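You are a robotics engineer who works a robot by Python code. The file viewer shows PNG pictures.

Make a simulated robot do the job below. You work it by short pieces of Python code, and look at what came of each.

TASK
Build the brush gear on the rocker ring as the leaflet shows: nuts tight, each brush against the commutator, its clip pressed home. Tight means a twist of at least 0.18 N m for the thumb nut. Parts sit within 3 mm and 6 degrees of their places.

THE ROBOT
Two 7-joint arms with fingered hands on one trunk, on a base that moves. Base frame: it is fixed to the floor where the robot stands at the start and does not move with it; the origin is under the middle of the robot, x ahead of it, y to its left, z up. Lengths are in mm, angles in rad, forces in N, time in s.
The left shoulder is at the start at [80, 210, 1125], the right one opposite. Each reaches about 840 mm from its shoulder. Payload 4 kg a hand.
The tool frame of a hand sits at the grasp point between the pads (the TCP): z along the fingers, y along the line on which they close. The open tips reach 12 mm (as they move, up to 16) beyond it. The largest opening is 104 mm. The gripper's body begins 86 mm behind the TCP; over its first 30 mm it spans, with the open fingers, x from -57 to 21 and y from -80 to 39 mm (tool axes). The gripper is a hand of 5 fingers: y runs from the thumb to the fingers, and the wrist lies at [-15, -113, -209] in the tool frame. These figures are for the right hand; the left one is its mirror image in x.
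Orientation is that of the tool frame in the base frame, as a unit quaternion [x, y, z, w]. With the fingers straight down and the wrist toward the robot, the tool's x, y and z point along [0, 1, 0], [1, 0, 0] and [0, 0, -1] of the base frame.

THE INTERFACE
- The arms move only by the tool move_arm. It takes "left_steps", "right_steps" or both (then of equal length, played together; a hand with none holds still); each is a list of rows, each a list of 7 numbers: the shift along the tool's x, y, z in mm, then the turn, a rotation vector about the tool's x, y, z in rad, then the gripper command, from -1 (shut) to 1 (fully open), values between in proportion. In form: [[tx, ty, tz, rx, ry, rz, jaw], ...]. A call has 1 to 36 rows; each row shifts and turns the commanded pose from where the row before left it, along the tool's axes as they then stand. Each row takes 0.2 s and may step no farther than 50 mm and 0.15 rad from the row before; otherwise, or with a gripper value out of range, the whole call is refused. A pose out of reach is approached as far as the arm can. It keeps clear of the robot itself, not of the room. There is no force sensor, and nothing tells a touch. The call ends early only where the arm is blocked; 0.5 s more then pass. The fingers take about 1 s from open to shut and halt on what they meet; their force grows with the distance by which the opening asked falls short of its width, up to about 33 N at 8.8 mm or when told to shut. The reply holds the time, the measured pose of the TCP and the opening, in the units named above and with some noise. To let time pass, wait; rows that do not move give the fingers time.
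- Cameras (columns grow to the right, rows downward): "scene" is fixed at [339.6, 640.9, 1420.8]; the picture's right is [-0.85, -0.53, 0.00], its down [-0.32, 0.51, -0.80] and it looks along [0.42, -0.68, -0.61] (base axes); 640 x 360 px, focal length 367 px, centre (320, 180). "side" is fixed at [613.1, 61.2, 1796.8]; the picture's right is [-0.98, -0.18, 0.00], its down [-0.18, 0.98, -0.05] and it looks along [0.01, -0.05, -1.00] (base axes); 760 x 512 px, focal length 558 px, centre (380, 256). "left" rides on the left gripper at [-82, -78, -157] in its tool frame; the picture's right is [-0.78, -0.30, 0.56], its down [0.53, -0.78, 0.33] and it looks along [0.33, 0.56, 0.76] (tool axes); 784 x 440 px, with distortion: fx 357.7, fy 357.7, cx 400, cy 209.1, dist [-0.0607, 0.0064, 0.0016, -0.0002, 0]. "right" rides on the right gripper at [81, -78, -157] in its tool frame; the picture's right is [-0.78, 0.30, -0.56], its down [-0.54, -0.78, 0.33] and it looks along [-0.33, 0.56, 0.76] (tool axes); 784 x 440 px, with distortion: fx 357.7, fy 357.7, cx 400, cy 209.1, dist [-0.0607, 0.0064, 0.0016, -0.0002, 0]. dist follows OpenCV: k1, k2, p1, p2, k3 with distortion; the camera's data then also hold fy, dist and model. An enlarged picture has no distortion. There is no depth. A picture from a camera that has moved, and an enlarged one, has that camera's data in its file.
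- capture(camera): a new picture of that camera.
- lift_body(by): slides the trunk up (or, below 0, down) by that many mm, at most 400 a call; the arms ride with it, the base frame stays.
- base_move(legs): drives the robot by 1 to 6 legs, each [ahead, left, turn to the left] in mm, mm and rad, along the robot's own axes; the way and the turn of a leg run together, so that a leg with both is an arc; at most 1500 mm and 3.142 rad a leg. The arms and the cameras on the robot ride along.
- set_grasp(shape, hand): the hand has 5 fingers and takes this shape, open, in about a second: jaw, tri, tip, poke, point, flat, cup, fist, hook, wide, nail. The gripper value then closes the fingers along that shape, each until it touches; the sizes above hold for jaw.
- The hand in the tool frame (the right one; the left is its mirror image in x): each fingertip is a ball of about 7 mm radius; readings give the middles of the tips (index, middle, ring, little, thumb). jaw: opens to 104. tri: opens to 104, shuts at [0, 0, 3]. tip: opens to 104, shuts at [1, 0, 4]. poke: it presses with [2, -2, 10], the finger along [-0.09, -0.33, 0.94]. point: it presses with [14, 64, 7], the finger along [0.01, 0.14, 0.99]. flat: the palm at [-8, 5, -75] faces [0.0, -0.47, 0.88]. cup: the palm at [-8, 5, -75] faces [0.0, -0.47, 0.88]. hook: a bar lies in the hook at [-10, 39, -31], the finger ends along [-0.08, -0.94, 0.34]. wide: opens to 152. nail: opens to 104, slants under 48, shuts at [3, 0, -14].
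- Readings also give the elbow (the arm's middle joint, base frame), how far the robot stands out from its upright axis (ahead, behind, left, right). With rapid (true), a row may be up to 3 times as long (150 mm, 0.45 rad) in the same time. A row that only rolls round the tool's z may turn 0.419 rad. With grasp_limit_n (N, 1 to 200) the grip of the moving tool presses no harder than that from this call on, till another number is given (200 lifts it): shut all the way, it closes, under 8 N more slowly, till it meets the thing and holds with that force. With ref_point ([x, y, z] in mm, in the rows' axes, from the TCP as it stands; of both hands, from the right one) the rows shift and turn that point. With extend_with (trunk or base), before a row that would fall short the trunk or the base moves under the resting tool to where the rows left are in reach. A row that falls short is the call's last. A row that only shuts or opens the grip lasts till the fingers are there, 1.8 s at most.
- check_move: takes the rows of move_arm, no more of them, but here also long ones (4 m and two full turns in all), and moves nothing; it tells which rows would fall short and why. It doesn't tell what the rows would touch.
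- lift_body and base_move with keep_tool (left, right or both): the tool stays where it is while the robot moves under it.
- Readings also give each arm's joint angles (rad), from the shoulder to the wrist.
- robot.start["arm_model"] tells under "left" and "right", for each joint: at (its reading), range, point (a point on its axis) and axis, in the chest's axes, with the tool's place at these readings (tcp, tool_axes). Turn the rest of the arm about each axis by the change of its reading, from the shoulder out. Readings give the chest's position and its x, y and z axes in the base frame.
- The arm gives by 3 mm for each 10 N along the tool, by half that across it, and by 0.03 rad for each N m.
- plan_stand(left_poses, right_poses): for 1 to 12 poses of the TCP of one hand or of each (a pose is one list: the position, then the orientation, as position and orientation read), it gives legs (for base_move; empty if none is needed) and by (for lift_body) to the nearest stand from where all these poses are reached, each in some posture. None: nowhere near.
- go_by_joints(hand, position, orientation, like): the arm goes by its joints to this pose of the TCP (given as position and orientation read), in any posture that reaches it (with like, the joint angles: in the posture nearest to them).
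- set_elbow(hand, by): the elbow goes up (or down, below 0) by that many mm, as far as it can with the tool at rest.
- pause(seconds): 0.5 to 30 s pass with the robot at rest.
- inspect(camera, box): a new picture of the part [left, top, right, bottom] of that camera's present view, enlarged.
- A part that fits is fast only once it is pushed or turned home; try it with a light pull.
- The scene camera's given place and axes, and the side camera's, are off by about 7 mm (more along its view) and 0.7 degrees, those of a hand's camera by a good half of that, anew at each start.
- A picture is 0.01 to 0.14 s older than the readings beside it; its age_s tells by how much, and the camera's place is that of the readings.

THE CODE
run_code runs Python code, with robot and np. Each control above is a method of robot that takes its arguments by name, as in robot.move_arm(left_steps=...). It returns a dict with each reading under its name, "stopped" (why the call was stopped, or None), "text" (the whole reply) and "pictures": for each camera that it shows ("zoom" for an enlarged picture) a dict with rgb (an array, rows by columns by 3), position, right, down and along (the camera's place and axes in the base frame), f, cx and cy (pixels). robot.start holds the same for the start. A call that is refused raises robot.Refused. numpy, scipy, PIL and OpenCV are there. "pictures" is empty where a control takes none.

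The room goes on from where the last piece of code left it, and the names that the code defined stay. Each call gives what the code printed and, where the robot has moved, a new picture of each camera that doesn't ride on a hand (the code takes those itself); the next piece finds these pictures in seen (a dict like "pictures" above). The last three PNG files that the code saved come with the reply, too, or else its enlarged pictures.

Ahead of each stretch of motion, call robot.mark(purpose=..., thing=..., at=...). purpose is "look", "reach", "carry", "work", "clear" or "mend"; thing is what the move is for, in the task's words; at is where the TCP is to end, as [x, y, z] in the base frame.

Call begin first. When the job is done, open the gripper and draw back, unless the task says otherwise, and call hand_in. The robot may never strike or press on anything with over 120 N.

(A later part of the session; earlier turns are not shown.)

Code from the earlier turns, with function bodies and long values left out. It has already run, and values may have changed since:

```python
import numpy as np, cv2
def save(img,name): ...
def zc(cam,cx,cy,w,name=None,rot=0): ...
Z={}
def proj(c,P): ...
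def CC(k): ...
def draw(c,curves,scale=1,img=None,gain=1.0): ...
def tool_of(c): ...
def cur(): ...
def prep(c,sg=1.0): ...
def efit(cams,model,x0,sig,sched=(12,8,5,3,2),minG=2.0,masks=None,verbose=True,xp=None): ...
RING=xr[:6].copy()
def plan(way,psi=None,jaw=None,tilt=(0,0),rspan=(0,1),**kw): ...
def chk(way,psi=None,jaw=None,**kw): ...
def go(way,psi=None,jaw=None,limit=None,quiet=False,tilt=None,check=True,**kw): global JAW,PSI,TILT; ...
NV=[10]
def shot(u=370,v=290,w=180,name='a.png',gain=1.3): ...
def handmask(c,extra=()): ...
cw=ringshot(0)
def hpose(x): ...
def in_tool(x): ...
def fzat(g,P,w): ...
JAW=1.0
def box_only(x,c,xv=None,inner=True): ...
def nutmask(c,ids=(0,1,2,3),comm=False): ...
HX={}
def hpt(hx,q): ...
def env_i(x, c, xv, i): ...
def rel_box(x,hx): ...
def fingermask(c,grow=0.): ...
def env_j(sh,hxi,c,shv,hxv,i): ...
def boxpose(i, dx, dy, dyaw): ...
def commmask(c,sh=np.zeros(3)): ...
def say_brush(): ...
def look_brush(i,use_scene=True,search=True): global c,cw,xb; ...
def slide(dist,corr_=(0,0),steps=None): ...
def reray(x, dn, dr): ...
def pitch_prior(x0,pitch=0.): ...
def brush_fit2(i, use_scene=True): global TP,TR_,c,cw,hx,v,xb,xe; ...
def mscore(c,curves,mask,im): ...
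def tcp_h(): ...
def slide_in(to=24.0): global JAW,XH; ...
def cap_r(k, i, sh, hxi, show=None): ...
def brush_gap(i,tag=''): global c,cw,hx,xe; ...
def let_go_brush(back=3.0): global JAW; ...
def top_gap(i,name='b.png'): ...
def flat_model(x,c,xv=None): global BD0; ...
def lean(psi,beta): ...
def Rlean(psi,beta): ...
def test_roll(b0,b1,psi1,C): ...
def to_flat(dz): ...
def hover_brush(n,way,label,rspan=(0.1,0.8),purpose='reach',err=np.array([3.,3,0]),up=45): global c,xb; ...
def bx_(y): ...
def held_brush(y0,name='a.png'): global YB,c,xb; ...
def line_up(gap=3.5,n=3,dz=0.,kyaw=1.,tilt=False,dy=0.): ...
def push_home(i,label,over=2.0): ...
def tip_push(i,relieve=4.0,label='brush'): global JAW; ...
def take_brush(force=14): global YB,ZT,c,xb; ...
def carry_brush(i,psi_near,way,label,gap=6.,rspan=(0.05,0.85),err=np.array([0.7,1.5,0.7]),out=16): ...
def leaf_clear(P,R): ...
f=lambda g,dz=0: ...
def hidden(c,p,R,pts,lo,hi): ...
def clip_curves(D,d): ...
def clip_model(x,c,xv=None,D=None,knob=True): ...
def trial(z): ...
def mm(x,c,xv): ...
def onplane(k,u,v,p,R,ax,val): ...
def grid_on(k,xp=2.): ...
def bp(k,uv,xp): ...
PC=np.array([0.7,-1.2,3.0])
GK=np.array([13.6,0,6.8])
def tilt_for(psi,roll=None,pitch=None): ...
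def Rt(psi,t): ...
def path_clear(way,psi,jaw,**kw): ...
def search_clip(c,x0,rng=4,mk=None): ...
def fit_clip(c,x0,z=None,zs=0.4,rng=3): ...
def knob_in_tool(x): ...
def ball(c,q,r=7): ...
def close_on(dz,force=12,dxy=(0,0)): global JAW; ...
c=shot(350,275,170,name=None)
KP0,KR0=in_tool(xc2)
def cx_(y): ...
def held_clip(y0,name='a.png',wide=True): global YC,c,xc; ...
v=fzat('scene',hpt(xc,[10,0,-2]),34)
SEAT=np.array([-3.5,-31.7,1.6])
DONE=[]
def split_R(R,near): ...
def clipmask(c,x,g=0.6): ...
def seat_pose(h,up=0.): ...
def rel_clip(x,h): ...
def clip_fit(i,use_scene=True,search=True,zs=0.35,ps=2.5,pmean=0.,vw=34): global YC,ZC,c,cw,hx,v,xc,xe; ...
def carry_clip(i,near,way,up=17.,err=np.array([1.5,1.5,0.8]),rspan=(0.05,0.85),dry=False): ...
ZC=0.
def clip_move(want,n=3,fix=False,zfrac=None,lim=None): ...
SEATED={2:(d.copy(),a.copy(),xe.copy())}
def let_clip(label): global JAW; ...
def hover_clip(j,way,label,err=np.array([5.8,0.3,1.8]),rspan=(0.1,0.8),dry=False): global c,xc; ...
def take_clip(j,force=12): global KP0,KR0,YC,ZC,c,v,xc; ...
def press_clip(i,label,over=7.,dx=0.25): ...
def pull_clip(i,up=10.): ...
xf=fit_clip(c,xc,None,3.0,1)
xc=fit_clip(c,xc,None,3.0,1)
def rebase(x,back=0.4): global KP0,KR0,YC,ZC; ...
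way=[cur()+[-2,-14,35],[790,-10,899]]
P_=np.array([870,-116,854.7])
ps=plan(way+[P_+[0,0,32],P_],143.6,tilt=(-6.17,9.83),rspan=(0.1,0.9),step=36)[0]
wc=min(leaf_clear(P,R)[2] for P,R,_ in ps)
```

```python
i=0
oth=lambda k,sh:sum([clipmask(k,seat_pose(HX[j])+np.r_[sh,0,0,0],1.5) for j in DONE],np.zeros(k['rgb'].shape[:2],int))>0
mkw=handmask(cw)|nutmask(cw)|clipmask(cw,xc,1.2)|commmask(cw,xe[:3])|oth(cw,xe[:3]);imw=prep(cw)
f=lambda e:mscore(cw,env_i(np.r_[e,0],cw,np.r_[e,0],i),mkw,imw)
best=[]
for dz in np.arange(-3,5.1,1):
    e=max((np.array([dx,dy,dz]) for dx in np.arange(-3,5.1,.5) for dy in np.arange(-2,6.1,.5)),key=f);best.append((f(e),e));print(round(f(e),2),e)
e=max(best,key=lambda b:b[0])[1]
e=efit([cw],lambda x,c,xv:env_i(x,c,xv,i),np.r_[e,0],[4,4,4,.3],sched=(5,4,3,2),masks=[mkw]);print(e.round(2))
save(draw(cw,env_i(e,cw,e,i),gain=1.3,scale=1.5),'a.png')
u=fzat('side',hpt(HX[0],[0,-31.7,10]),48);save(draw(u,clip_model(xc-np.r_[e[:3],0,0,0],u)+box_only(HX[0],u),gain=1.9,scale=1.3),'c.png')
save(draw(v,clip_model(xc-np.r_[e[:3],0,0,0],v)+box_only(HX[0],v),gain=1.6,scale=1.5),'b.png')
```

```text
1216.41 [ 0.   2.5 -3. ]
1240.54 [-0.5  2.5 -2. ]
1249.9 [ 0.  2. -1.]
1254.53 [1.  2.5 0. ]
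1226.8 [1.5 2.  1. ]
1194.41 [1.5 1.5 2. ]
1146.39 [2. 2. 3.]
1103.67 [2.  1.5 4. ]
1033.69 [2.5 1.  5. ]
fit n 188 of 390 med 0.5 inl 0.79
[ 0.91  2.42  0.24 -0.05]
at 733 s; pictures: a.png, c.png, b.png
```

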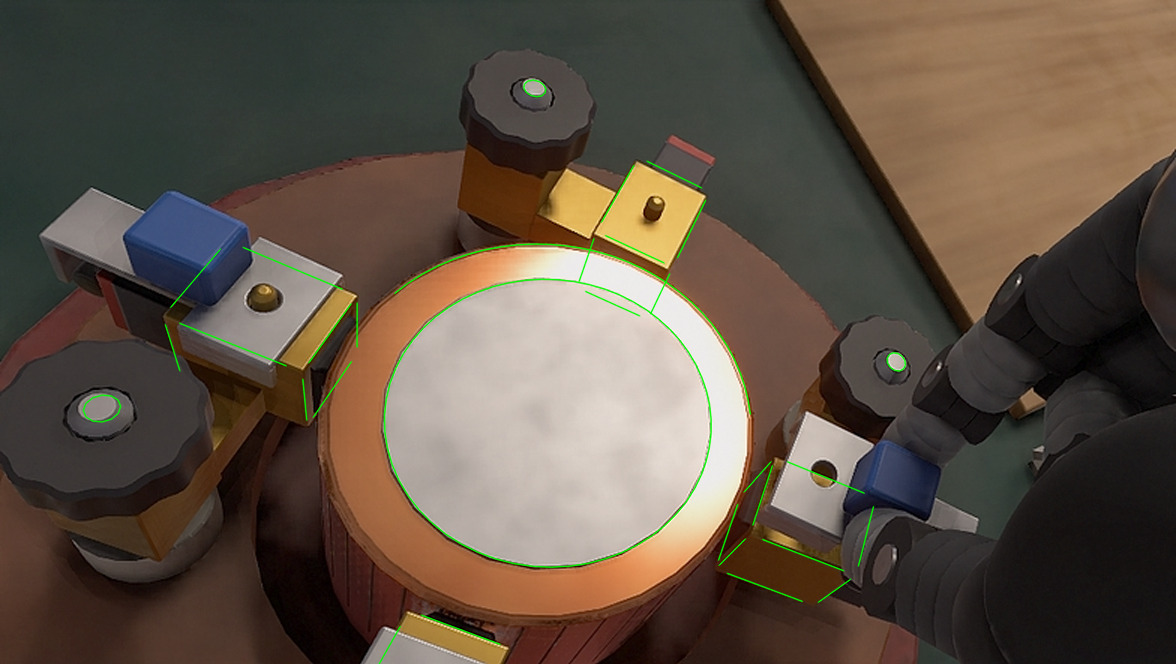

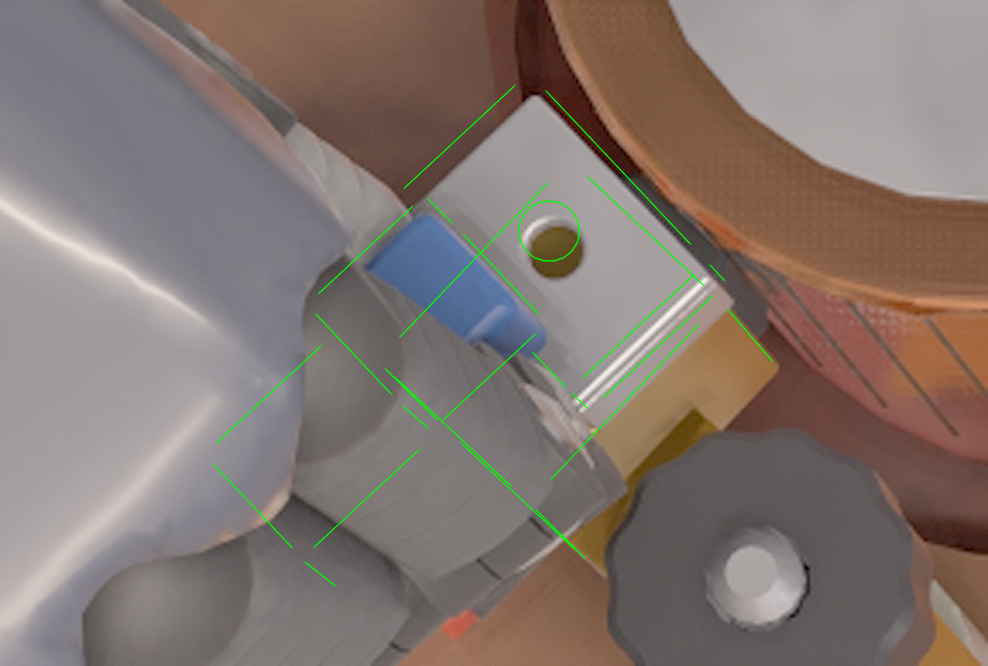

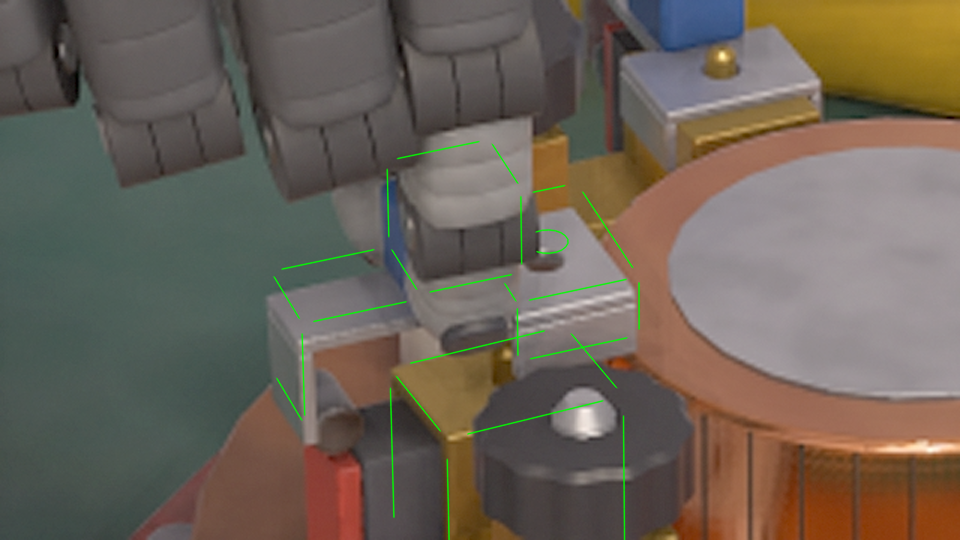

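```python
def backmask(k,x,x0=4.0):
    H,W=k['rgb'].shape[:2];m=np.zeros((H,W),np.uint8);p,R=hpose(x);V=np.array([[a,b,d] for a in(x0,70) for b in(-40,40) for d in(0,14)])
    cv2.fillConvexPoly(m,cv2.convexHull(proj(k,p+V@R.T).astype(np.int32)),1);return m>0
def clip_fit3(i,e0=None,zs=1.2,ps=3.,new=True,top=True,vw=34,scan=np.arange(-3,4.1,0.5),yaws=np.arange(-9,9.1,1.5)):
    global c,cw,xc,hx,xe,v,u,YC
    if new: c=shot(335,262,190,name=None);k='r%d_w'%NV[0];Z[k]=zc('right',290,220,400);cw=CC(k)
    x0=cx_(YC);oth=lambda k,sh:sum([clipmask(k,seat_pose(HX[j])+np.r_[sh,0,0,0],1.5) for j in DONE],np.zeros(k['rgb'].shape[:2],int))>0
    e0=np.zeros(3) if e0 is None else np.array(e0[:3])
    e=efit([cw],lambda x,c,xv:env_i(x,c,xv,i),np.r_[e0,0],[3,3,2,.3],sched=(10,8,6,4,3,2),masks=[handmask(cw)|nutmask(cw)|clipmask(cw,x0,1.2)|commmask(cw,e0)|oth(cw,e0)],verbose=False)
    mk=handmask(c);imc=prep(c);sc_=lambda y:mscore(c,clip_model(cx_(y),c,knob=False),mk,imc);y0=YC.copy()
    y0=max((y0+[0,dy,0,0,0,yw] for dy in np.arange(-2.5,2.6,.5) for yw in yaws),key=sc_)
    for _ in range(2): y0=max((y0+[dx,dy,0,0,0,yw] for dx in (-.8,-.4,0,.4,.8) for dy in (-.4,0,.4) for yw in (-.8,0,.8)),key=sc_)
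    y0=efit([c],lambda x,k,xv:clip_model(cx_(x),k,cx_(xv)),y0,[1.,1.5,zs,2,ps,5],sched=(4,3,2),masks=[mk],minG=1.0,verbose=False)
    xs=cx_(y0)-np.r_[e[:3],0,0,0];v=fzat('scene',hpt(xs,[8,0,-4]),vw);u=fzat('side',hpt(xs,[0,0,-4]),48)
    fm=fingermask(v)|nutmask(v);um=backmask(u,xs)|nutmask(u);imv,imu=prep(v),prep(u)
    P,R=tool_of(Z['r%d'%NV[0]]);ray=R.T@(xs[:3]+e[:3]-c['position']);ray/=np.linalg.norm(ray)
    g=lambda y:cx_(y)-np.r_[e[:3],0,0,0]
    y0=max((y0+np.r_[ray*s,0,0,0] for s in scan),key=lambda y:mscore(v,clip_model(g(y),v),fm,imv)+(mscore(u,clip_model(g(y),u),um,imu) if top else 0))
    x0=cx_(y0);xs=g(y0)
    def m(x,k,xv):
        o=slice(15,18) if k.get('top') else slice(12,15)
        if k.get('env') and k.get('fixed'): return box_only(boxpose(i,*x[9:12])+np.r_[x[o],0,0,0],k,boxpose(i,*xv[9:12])+np.r_[xv[o],0,0,0])
        if k.get('env'): return env_j(x[6:9],boxpose(i,*x[9:12]),k,xv[6:9],boxpose(i,*xv[9:12]),i)
        s=(lambda y:cx_(y[:6])-np.r_[y[6:9]-y[o],0,0,0]) if k.get('fixed') else (lambda y:cx_(y[:6]))
        return clip_model(s(x),k,s(xv))
    ut=dict(u,top=True);cams=[c,dict(c,env=True),dict(cw,env=True),v,dict(v,env=True)]+([ut,dict(ut,env=True)] if top else [])
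    masks=[mk]+[handmask(k)|nutmask(k)|clipmask(k,x0)|commmask(k,e[:3])|oth(k,e[:3]) for k in (c,cw)]+[fm,fm|clipmask(v,xs)|commmask(v),um,um|clipmask(u,xs)]
    x=efit(cams,m,np.r_[y0,e[:3],np.zeros(9)],[1.5,1.5,zs,3,ps,5,3,3,2,.6,.45,.8]+[.3]*6,sched=(6,5,4,3,2),masks=masks,minG=1.0)
    YC=x[:6].copy();xc=cx_(YC);hx=boxpose(i,*x[9:12])+np.r_[x[6:9],0,0,0];xe=x[6:]
    save(draw(c,m(x,c,x)+m(x,dict(c,env=True),x),gain=1.4,scale=1.3),'a.png');save(draw(v,m(x,v,x)+m(x,dict(v,env=True),x),gain=1.6,scale=1.5),'b.png');save(draw(u,m(x,ut,x)+m(x,dict(ut,env=True),x),gain=1.8),'c.png')
    d,a=rel_clip(xc,hx);print('YC',YC.round(2),'env',xe.round(2));print('clip from seat',d.round(2),'roll pitch yaw',a.round(1));return d,a
YC=np.array([1.0,0.3,0.2,0,0,-4.])
d,a=clip_fit3(0,e,new=False)
```

```text
fit n 500 of 1289 med 0.48 inl 0.8
YC [-0.25  0.73  1.86 -0.11  1.39 -3.75] env [ 0.84  2.42  0.17 -0.03 -0.07 -0.78 -0.09  0.02 -0.09 -0.14 -0.15 -0.01]
clip from seat [-4.63  1.01 15.05] roll pitch yaw [ 0.   1.1 -2.4]
at 733 s; pictures: a.png, b.png, c.png
```

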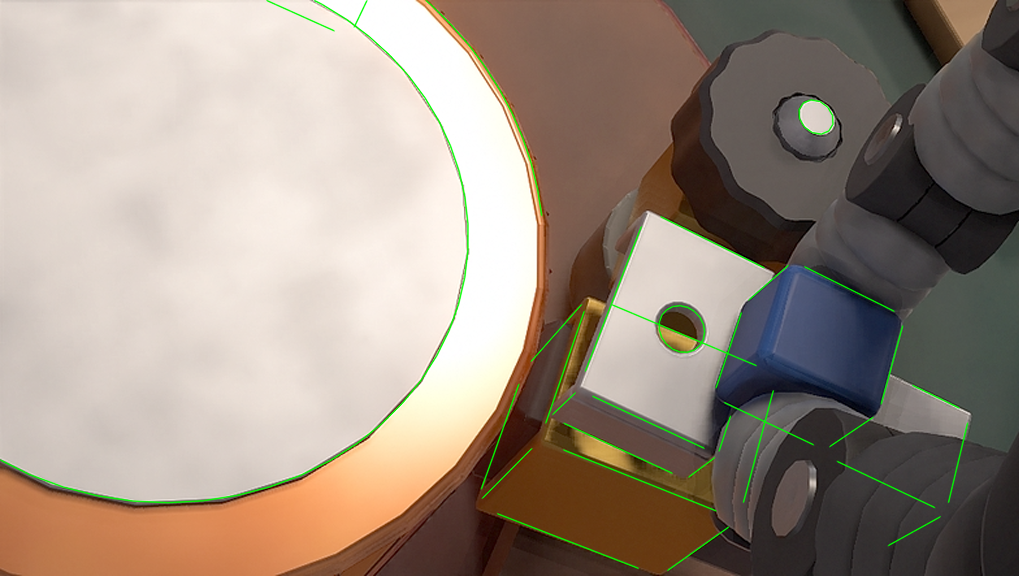

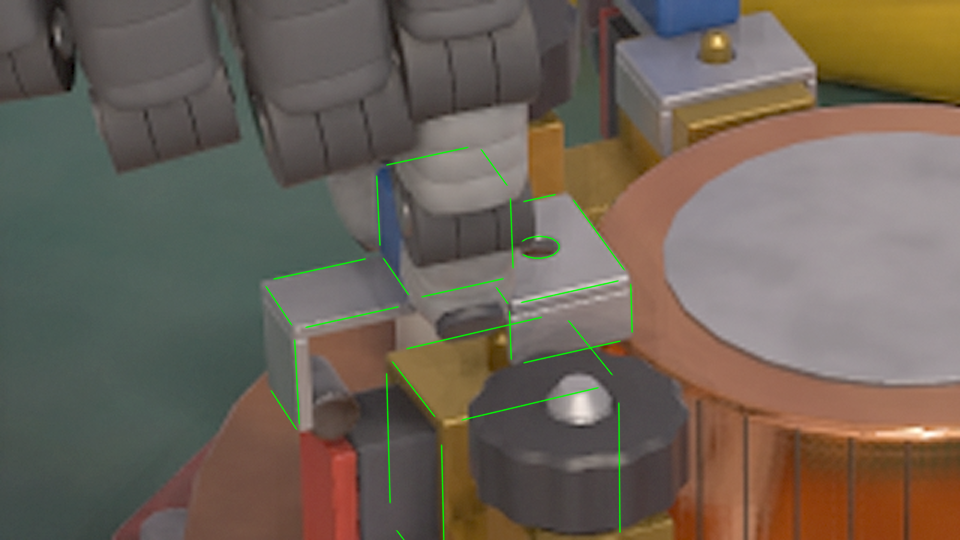

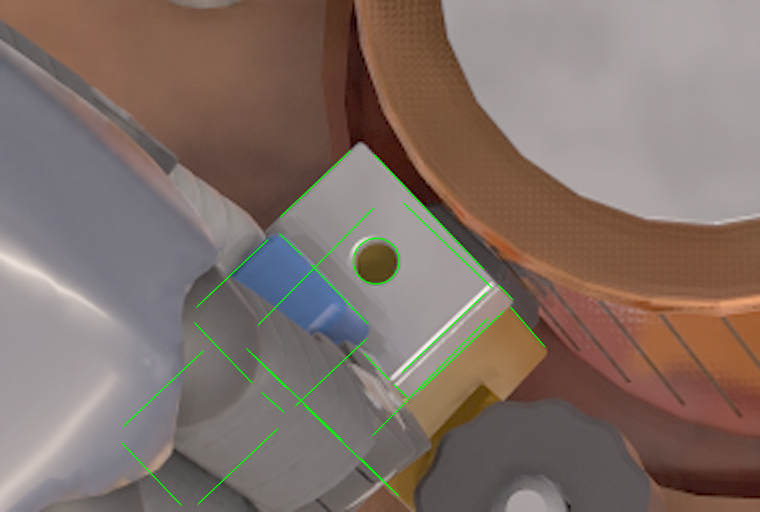

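```python
clip_move([0.7,0.,10.6],n=5,fix=(0,0.8,0.8),zfrac=0.08)
d,a=clip_fit3(0,xe,scan=np.arange(-1,1.1,.5),zs=0.6)
```

```text
t 735.4 P [ 875.4 -112.3  853. ] err [ 2.1 -0.3  2.5] rot err deg [-0.02  0.08 -1.13] w 7.1 tips [2.6, 11.0, 3.6] [1.2, -11.2, 3.0] elbow [727.8, -251.6, 1086.7] q [ 0.39  1.44 -1.6   0.47  2.04 -2.   -2.09]
fit n 513 of 1316 med 0.49 inl 0.77
YC [ 0.01  0.45  1.56  0.52  1.4  -3.69] env [ 0.3   2.64  0.68 -0.05 -0.03 -0.15  0.04  0.12 -0.13 -0.06 -0.23  0.03]
clip from seat [ 0.92 -0.01 11.76] roll pitch yaw [ 1.2  0.4 -1.6]
at 735 s; pictures: scene, side, a.png, b.png, c.png
```

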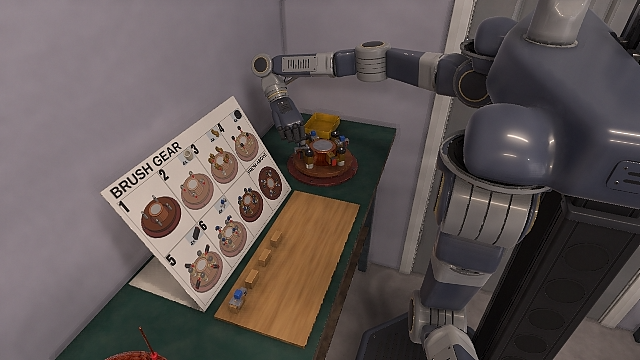

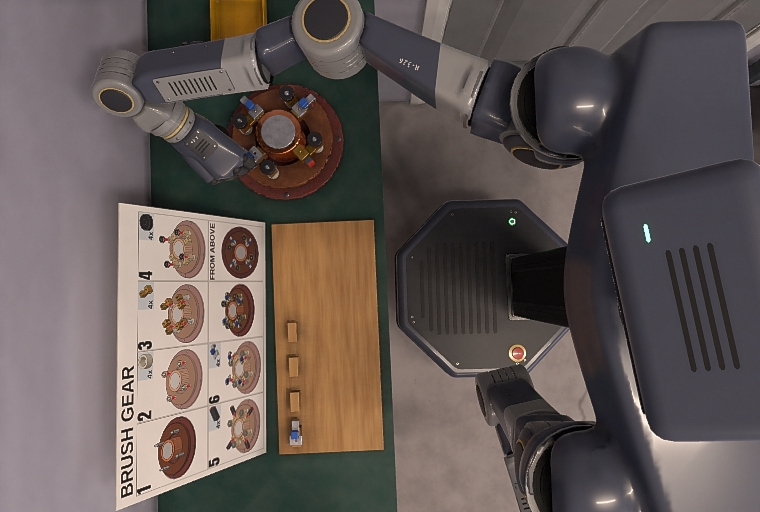

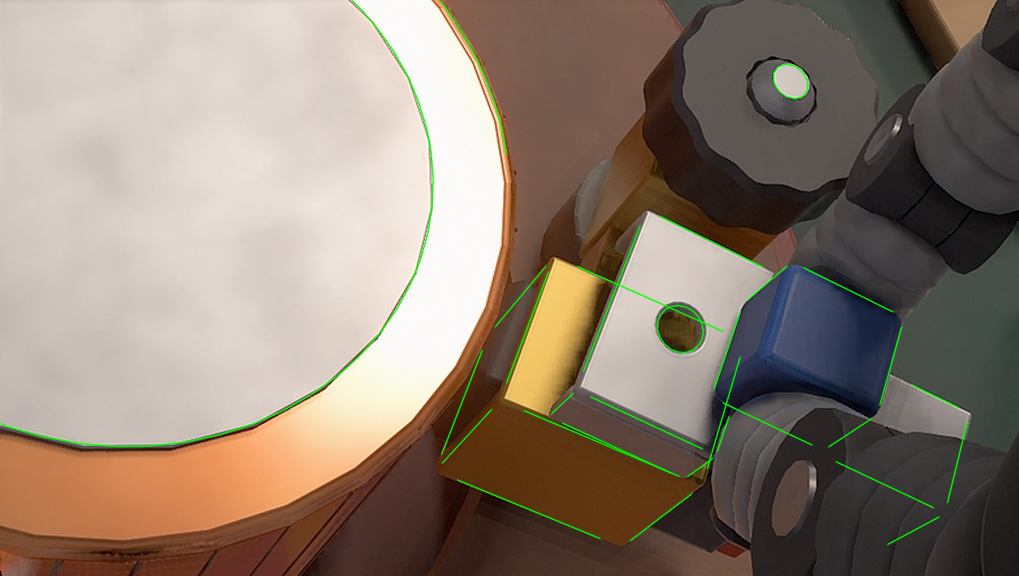

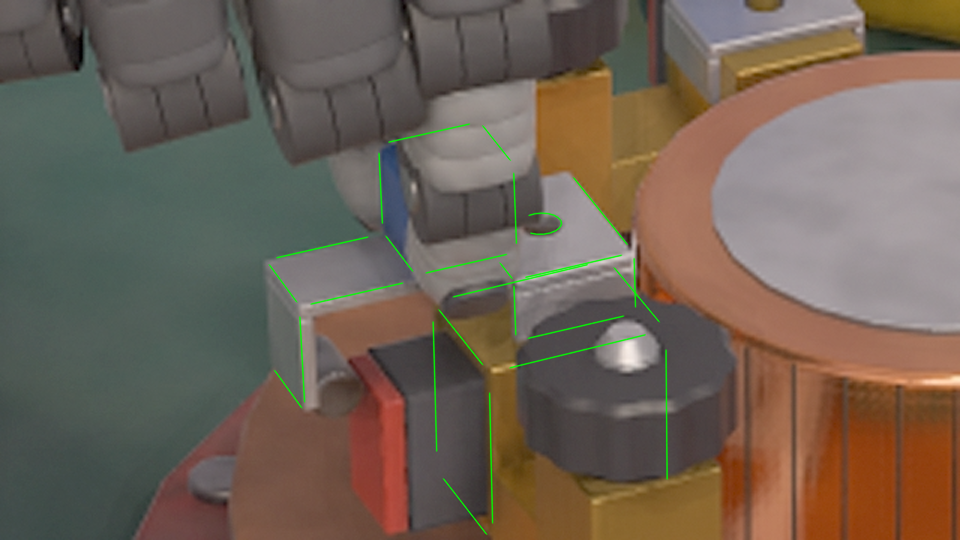

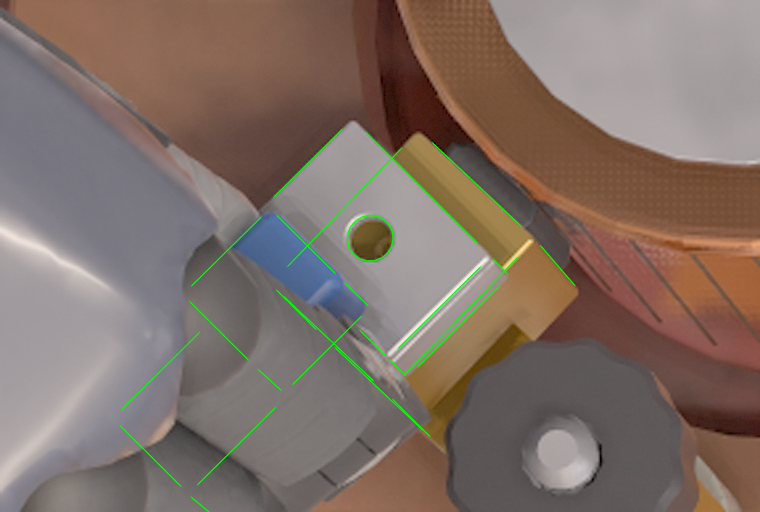

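```python
clip_move([0.4,-0.15,5.2],n=4,zfrac=0.3,fix=(0.5,0,0.7))
d,a=clip_fit3(0,xe,scan=np.arange(-1,1.1,.5),zs=0.6)
```

```text
t 736.5 P [ 876.6 -113.   845.4] err [ 3.8 -0.8  1.4] rot err deg [-0.04  0.12 -0.68] w 7.1 tips [2.6, 11.0, 3.6] [1.2, -11.2, 3.0] elbow [728.4, -251.5, 1083.9] q [ 0.38  1.43 -1.6   0.47  2.03 -1.99 -2.12]
fit n 478 of 1332 med 0.45 inl 0.79
YC [ 0.09  0.4   1.4   0.57  2.48 -3.91] env [ 1.2   1.81  0.84 -0.11 -0.07 -0.1  -0.01  0.04 -0.05 -0.08 -0.14  0.01]
clip from seat [0.56 0.14 4.54] roll pitch yaw [ 0.7  1.5 -0.3]
at 736 s; pictures: scene, side, a.png, b.png, c.png
```

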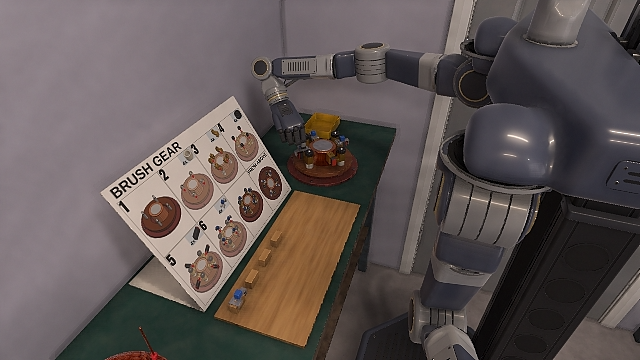

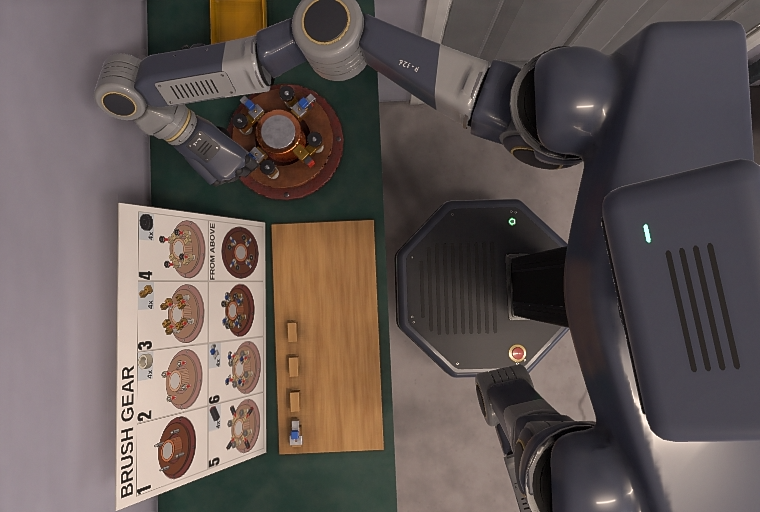

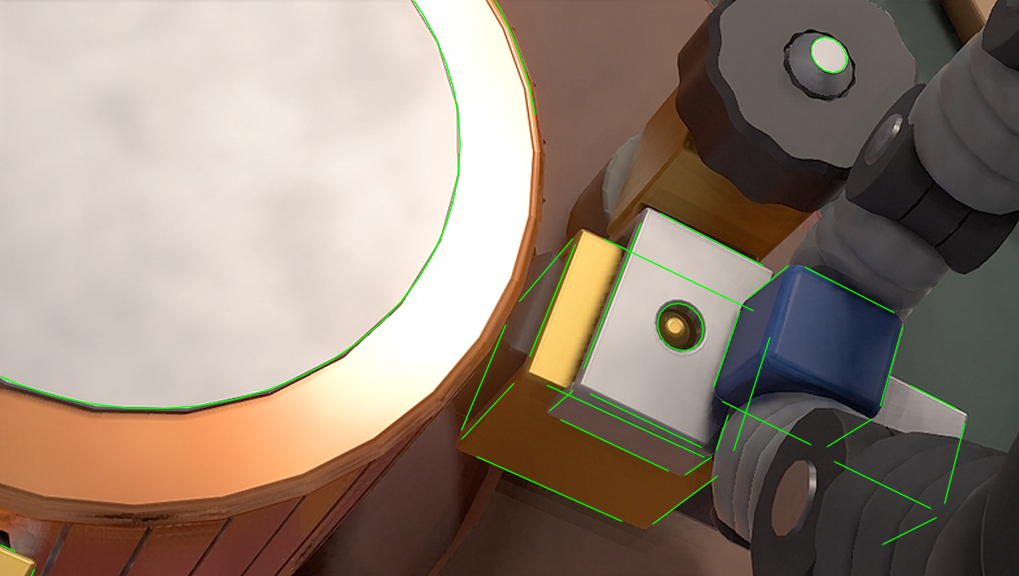

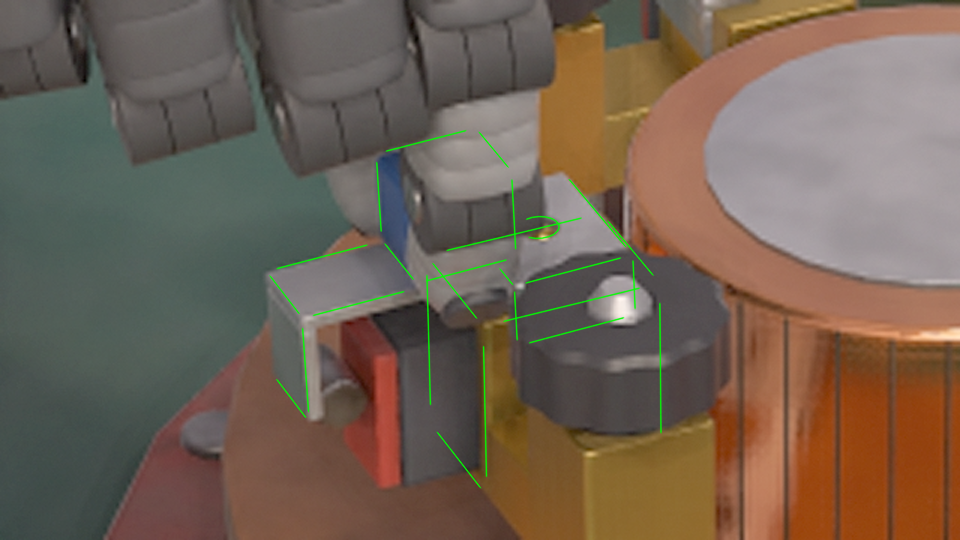

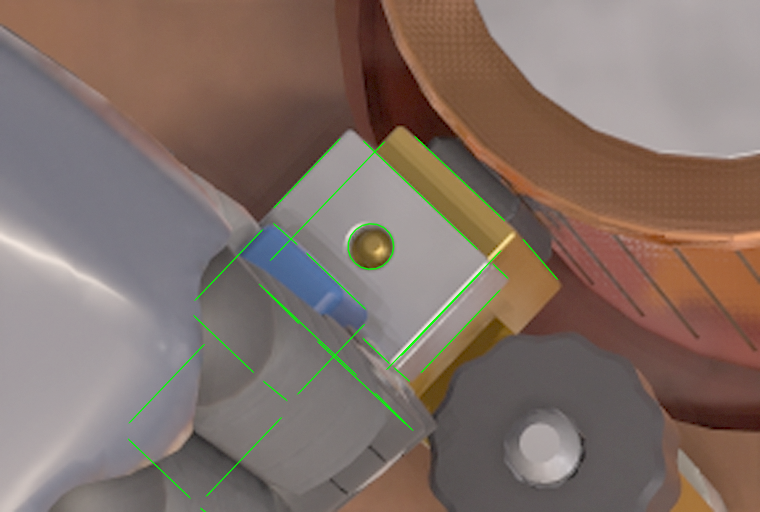

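```python
robot.mark(purpose='work',thing='press third clip home',at=(cur()-[0,0,3.8]).round(1).tolist())
clip_move([0.15,0.,0.8-7],n=6,zfrac=0.15,fix=(0,0.8,0),lim=20)
YC[2]-=1
d,a=clip_fit3(0,xe,scan=np.arange(-2,2.1,.5),zs=1.2,ps=5)
```

```text
t 737.9 P [ 874.6 -112.9  840.1] err [ 2.  -0.1  6.6] rot err deg [ 0.2  -0.26 -0.38] w 7.1 tips [2.6, 11.0, 3.6] [2.4, -10.3, 2.5] elbow [727.4, -253.8, 1079.8] q [ 0.4   1.42 -1.59  0.48  2.02 -1.97 -2.14]
fit n 466 of 1314 med 0.5 inl 0.78
YC [ 0.48  1.1   0.35 -0.26  2.52 -3.29] env [ 1.59  1.09  0.37 -0.11 -0.15 -0.22 -0.05 -0.05  0.02 -0.14 -0.1  -0.01]
clip from seat [0.14 0.07 0.63] roll pitch yaw [-0.3  0.1  0.5]
at 738 s; pictures: scene, side, a.png, b.png, c.png
```

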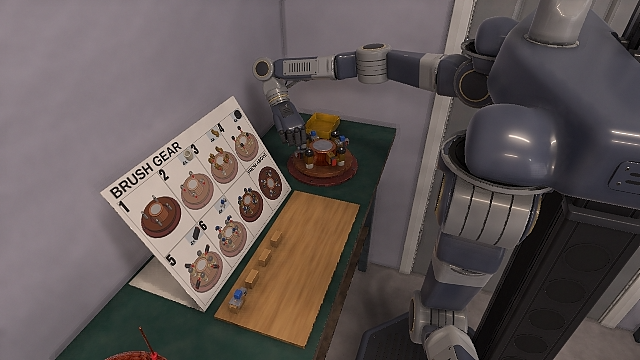

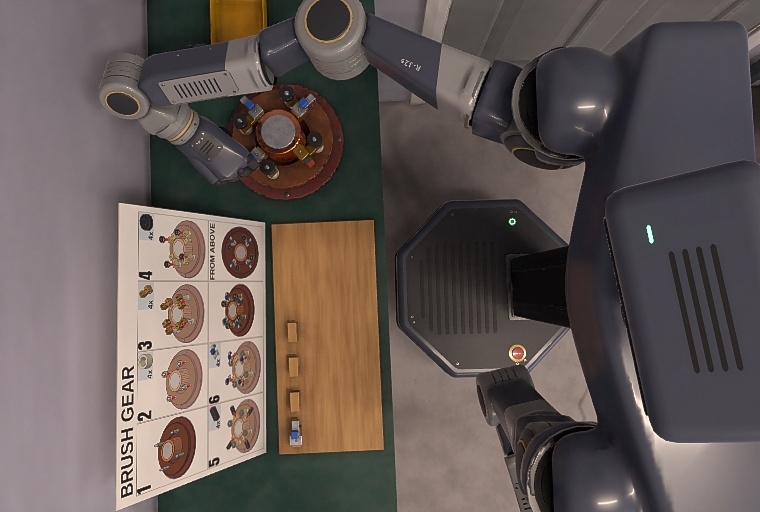

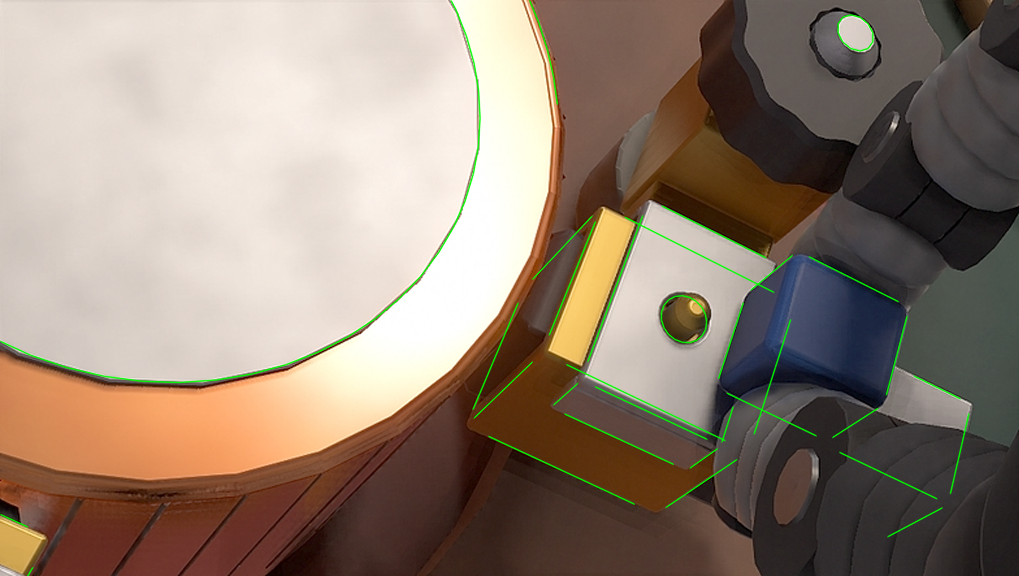

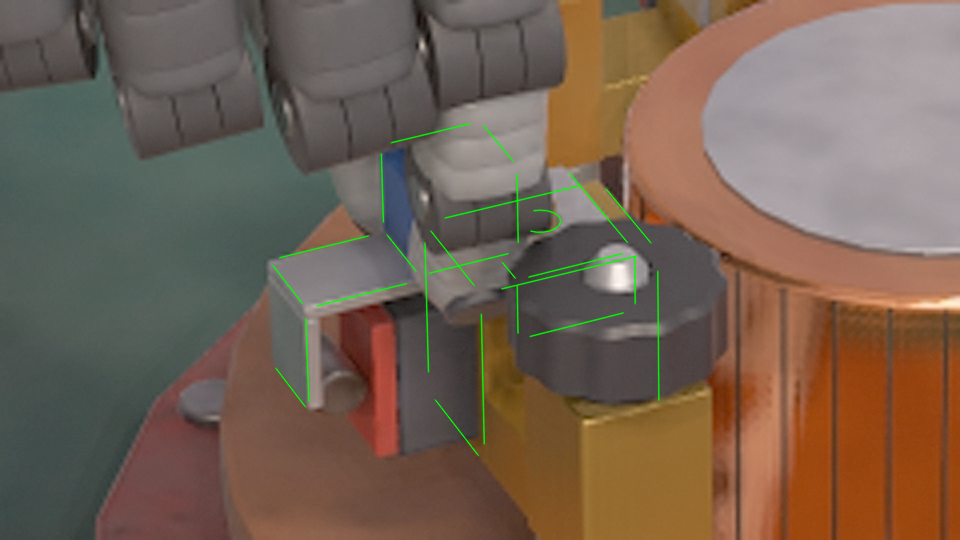

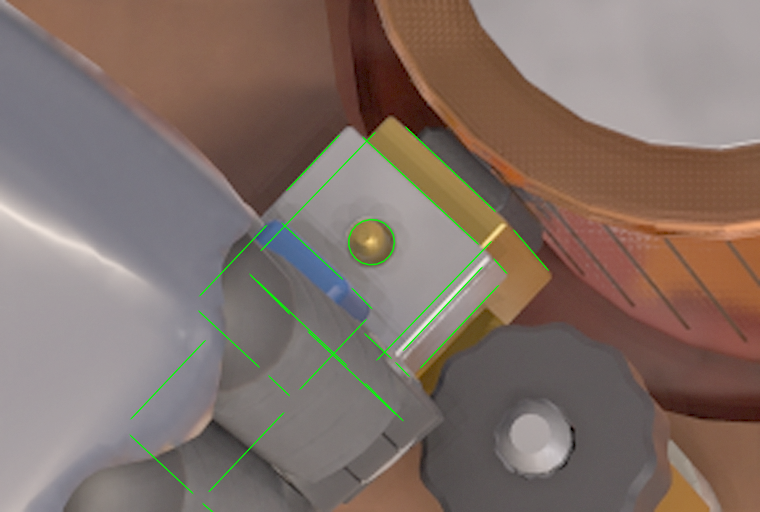

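```python
y0=YC[2]
go([cur()+[0,0,9.0]],minn=4,limit=5)
YC[2]+=2.;YC[1]-=0.7
d,a=clip_fit3(0,xe,scan=np.arange(-2.5,2.6,.5),zs=1.2,ps=5);print('hand rose against the clip by',round(YC[2]-y0,2))
```

```text
t 739.2 P [ 875.5 -114.8  843.7] err [ 2.9 -2.   1.2] rot err deg [ 0.2   0.13 -0.91] w 7.3 tips [1.9, 11.3, 3.9] [1.2, -11.2, 3.2] elbow [727.3, -258.5, 1082.1] q [ 0.41  1.43 -1.61  0.5   2.05 -1.96 -2.13]
fit n 462 of 1282 med 0.52 inl 0.75
YC [-0.71  1.06  2.47 -0.25  2.07 -2.88] env [ 0.95  2.33  0.25 -0.11 -0.1  -0.11  0.02 -0.    0.02 -0.15 -0.06 -0.02]
clip from seat [0.12 0.02 0.68] roll pitch yaw [-0.2 -0.3  0.4]
hand rose against the clip by 2.12
at 739 s; pictures: scene, side, a.png, b.png, c.png
```

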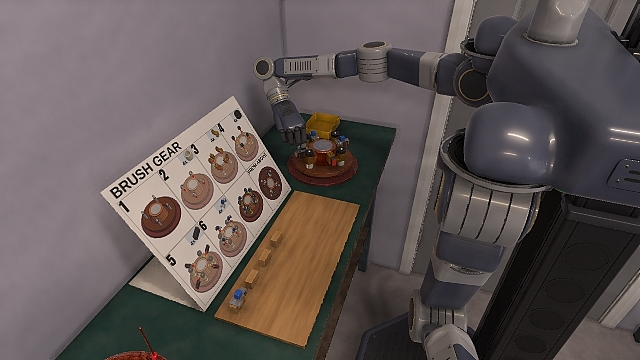

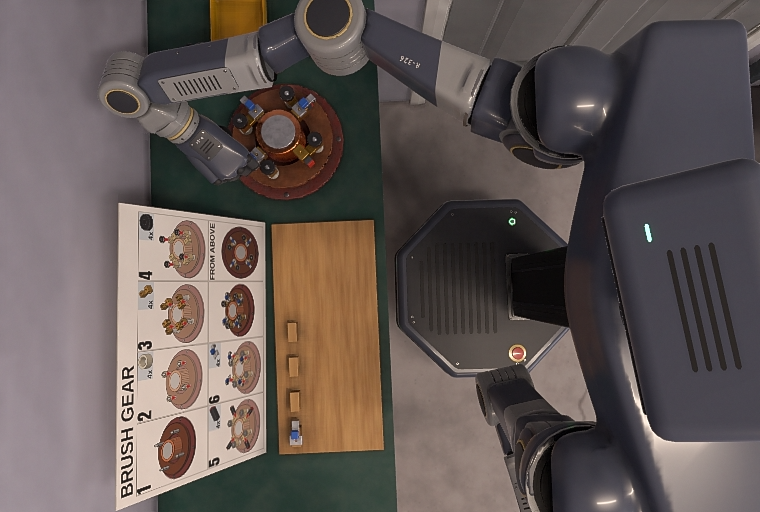

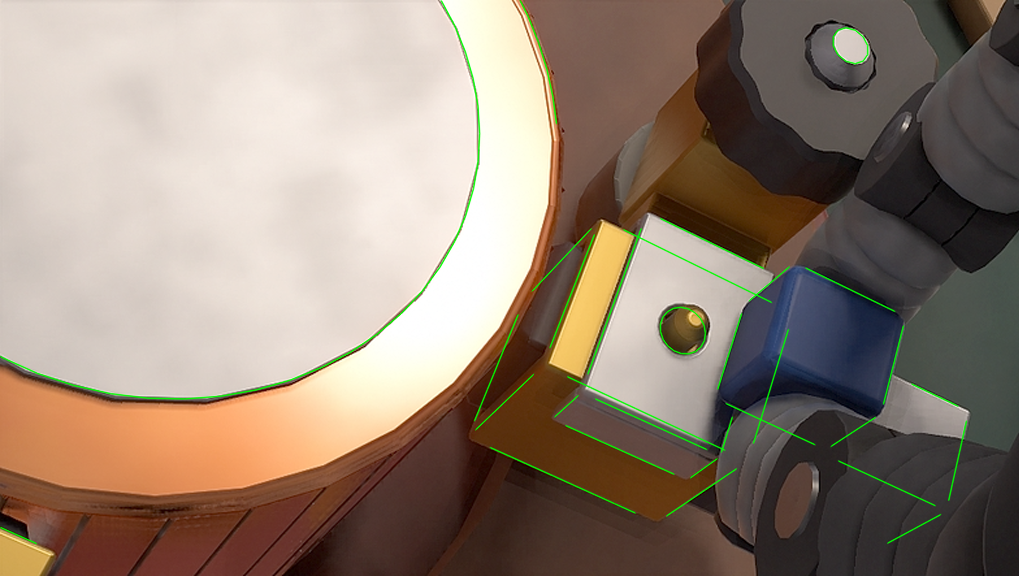

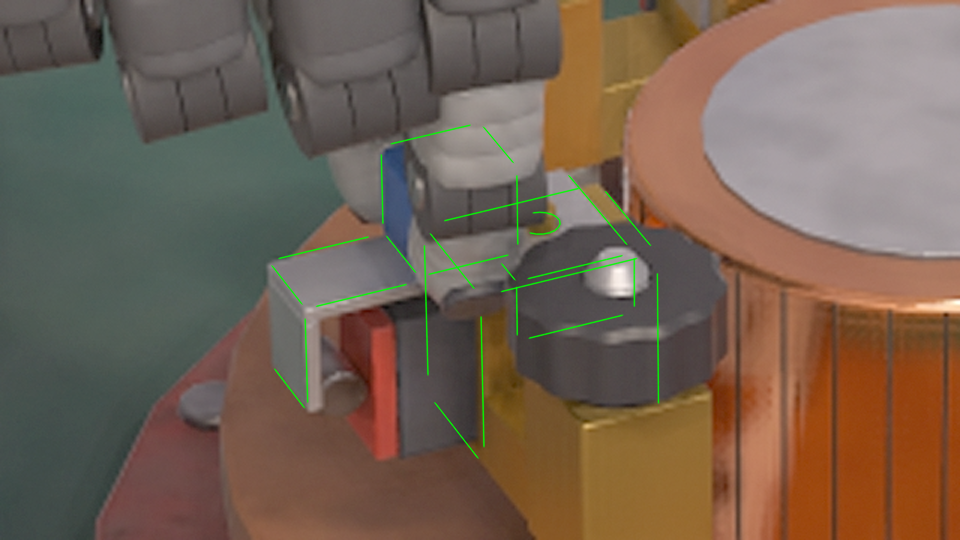

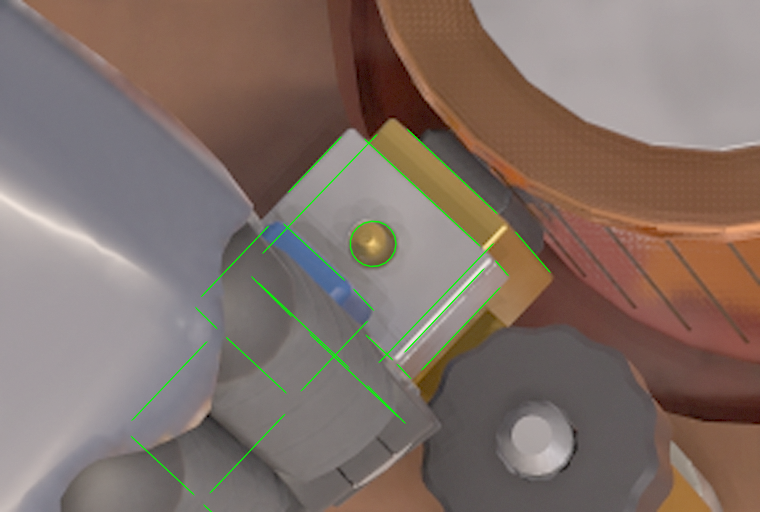

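```python
DONE.append(0);SEATED[0]=(d.copy(),a.copy(),xe.copy())
let_clip('third clip')
way=[cur()+[-3,0,28],[775,-10,899]]
hover_clip(3,way,'fourth clip',err=np.array([9,-1,2.5]),dry=True,rspan=(0.05,0.7))
hover_clip(3,way,'fourth clip',err=np.array([9,-1,2.5]),rspan=(0.05,0.7))
u=fzat('side',RING[:3],130);save(draw(u,[],gain=1.7,scale=1.4),'b.png')
```

```text
True 59.1
t 748.2 P [714.1 342.4 820.8] err [7.8 2.2 1.9] rot err deg [ 0.24  0.29 -0.9 ] w 27.2 tips [1.2, 21.0, 4.1] [0.0, -22.5, 2.9] elbow [689.3, -16.7, 1074.0] q [-0.44  1.4  -1.72  1.15  0.72 -1.3   1.85]
fit n 103 of 127 med 0.48 inl 0.8
[708.72 355.76 791.16 -77.36   0.19  -0.54] [-2.68 -3.68 21.4 ]
at 748 s; pictures: scene, side, a.png, b.png
```

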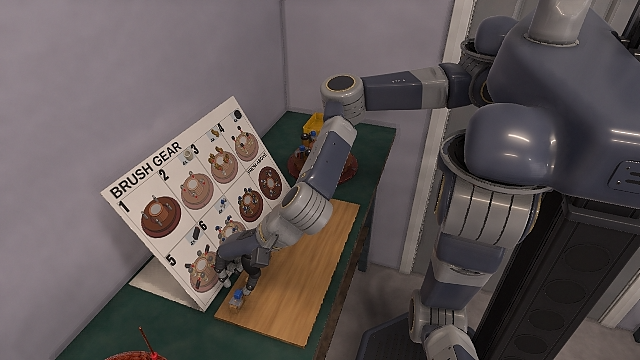

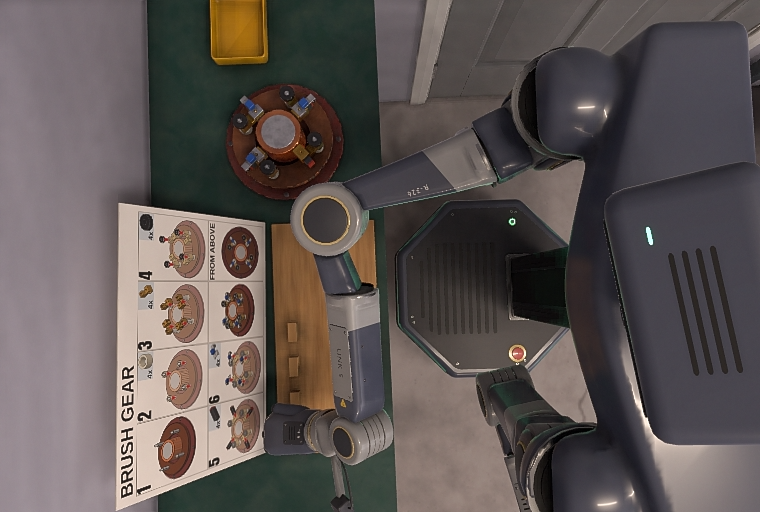

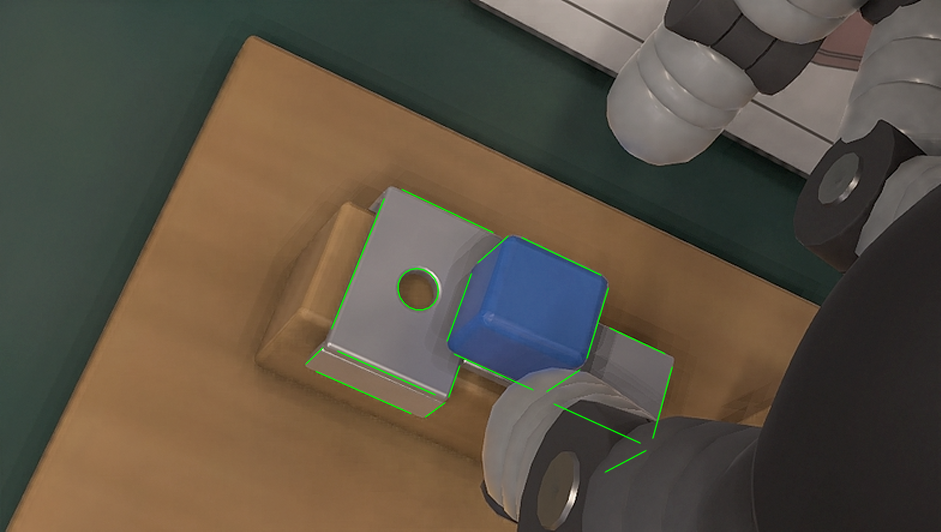

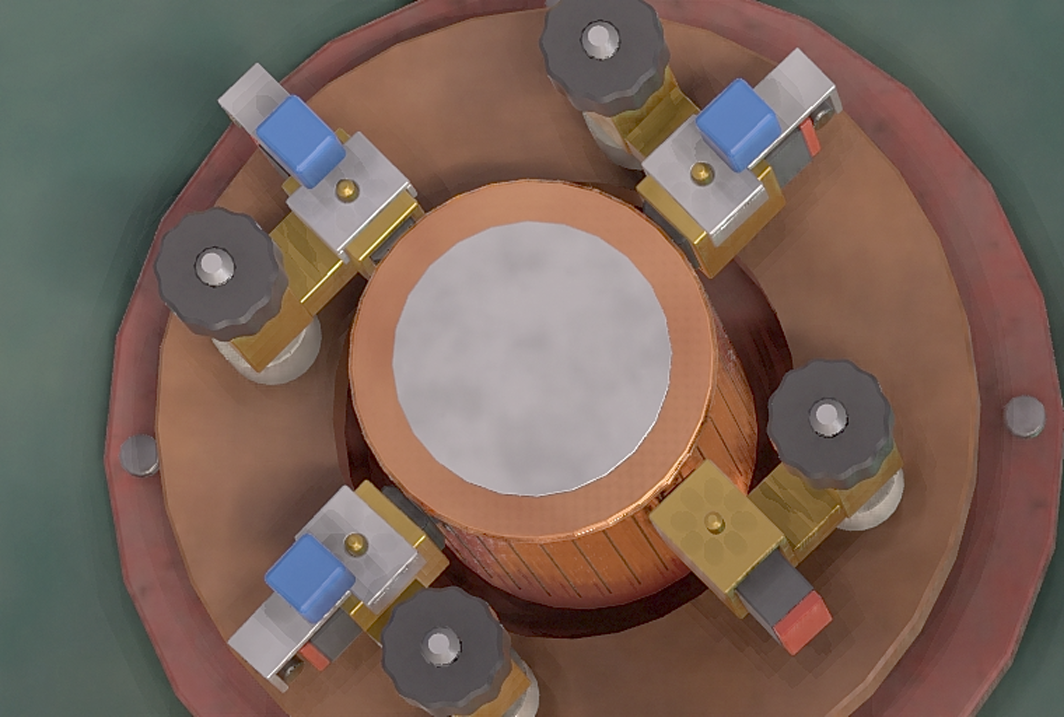

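```python
xf=fit_clip(c,xc,None,3.0,1);print('free',xf.round(2))
psi=-124-3.;t=tilt_for(psi);P_=hpt(HX[3],SEAT+GK+[0,0,18])-Rt(psi,t)@PC
way=[cur()+[0,-14,35],[740,40,899],P_+[0,0,32],P_]
for rs in((0.05,0.85),(0.3,0.95),(0.5,1)):
    print(rs,chk(way,psi,tilt=t,rspan=rs,step=36),min(path_clear(way,psi,JAW,tilt=t,rspan=rs,step=36)[1]))
```

```text
fit n 104 of 127 med 0.35 inl 0.84
free [709.22 355.63 790.02 -77.21   0.11  -0.37]
(0.05, 0.85) True 70.7
(0.3, 0.95) True 69.3
(0.5, 1) True 68.0
at 748 s; pictures: scene, side
```

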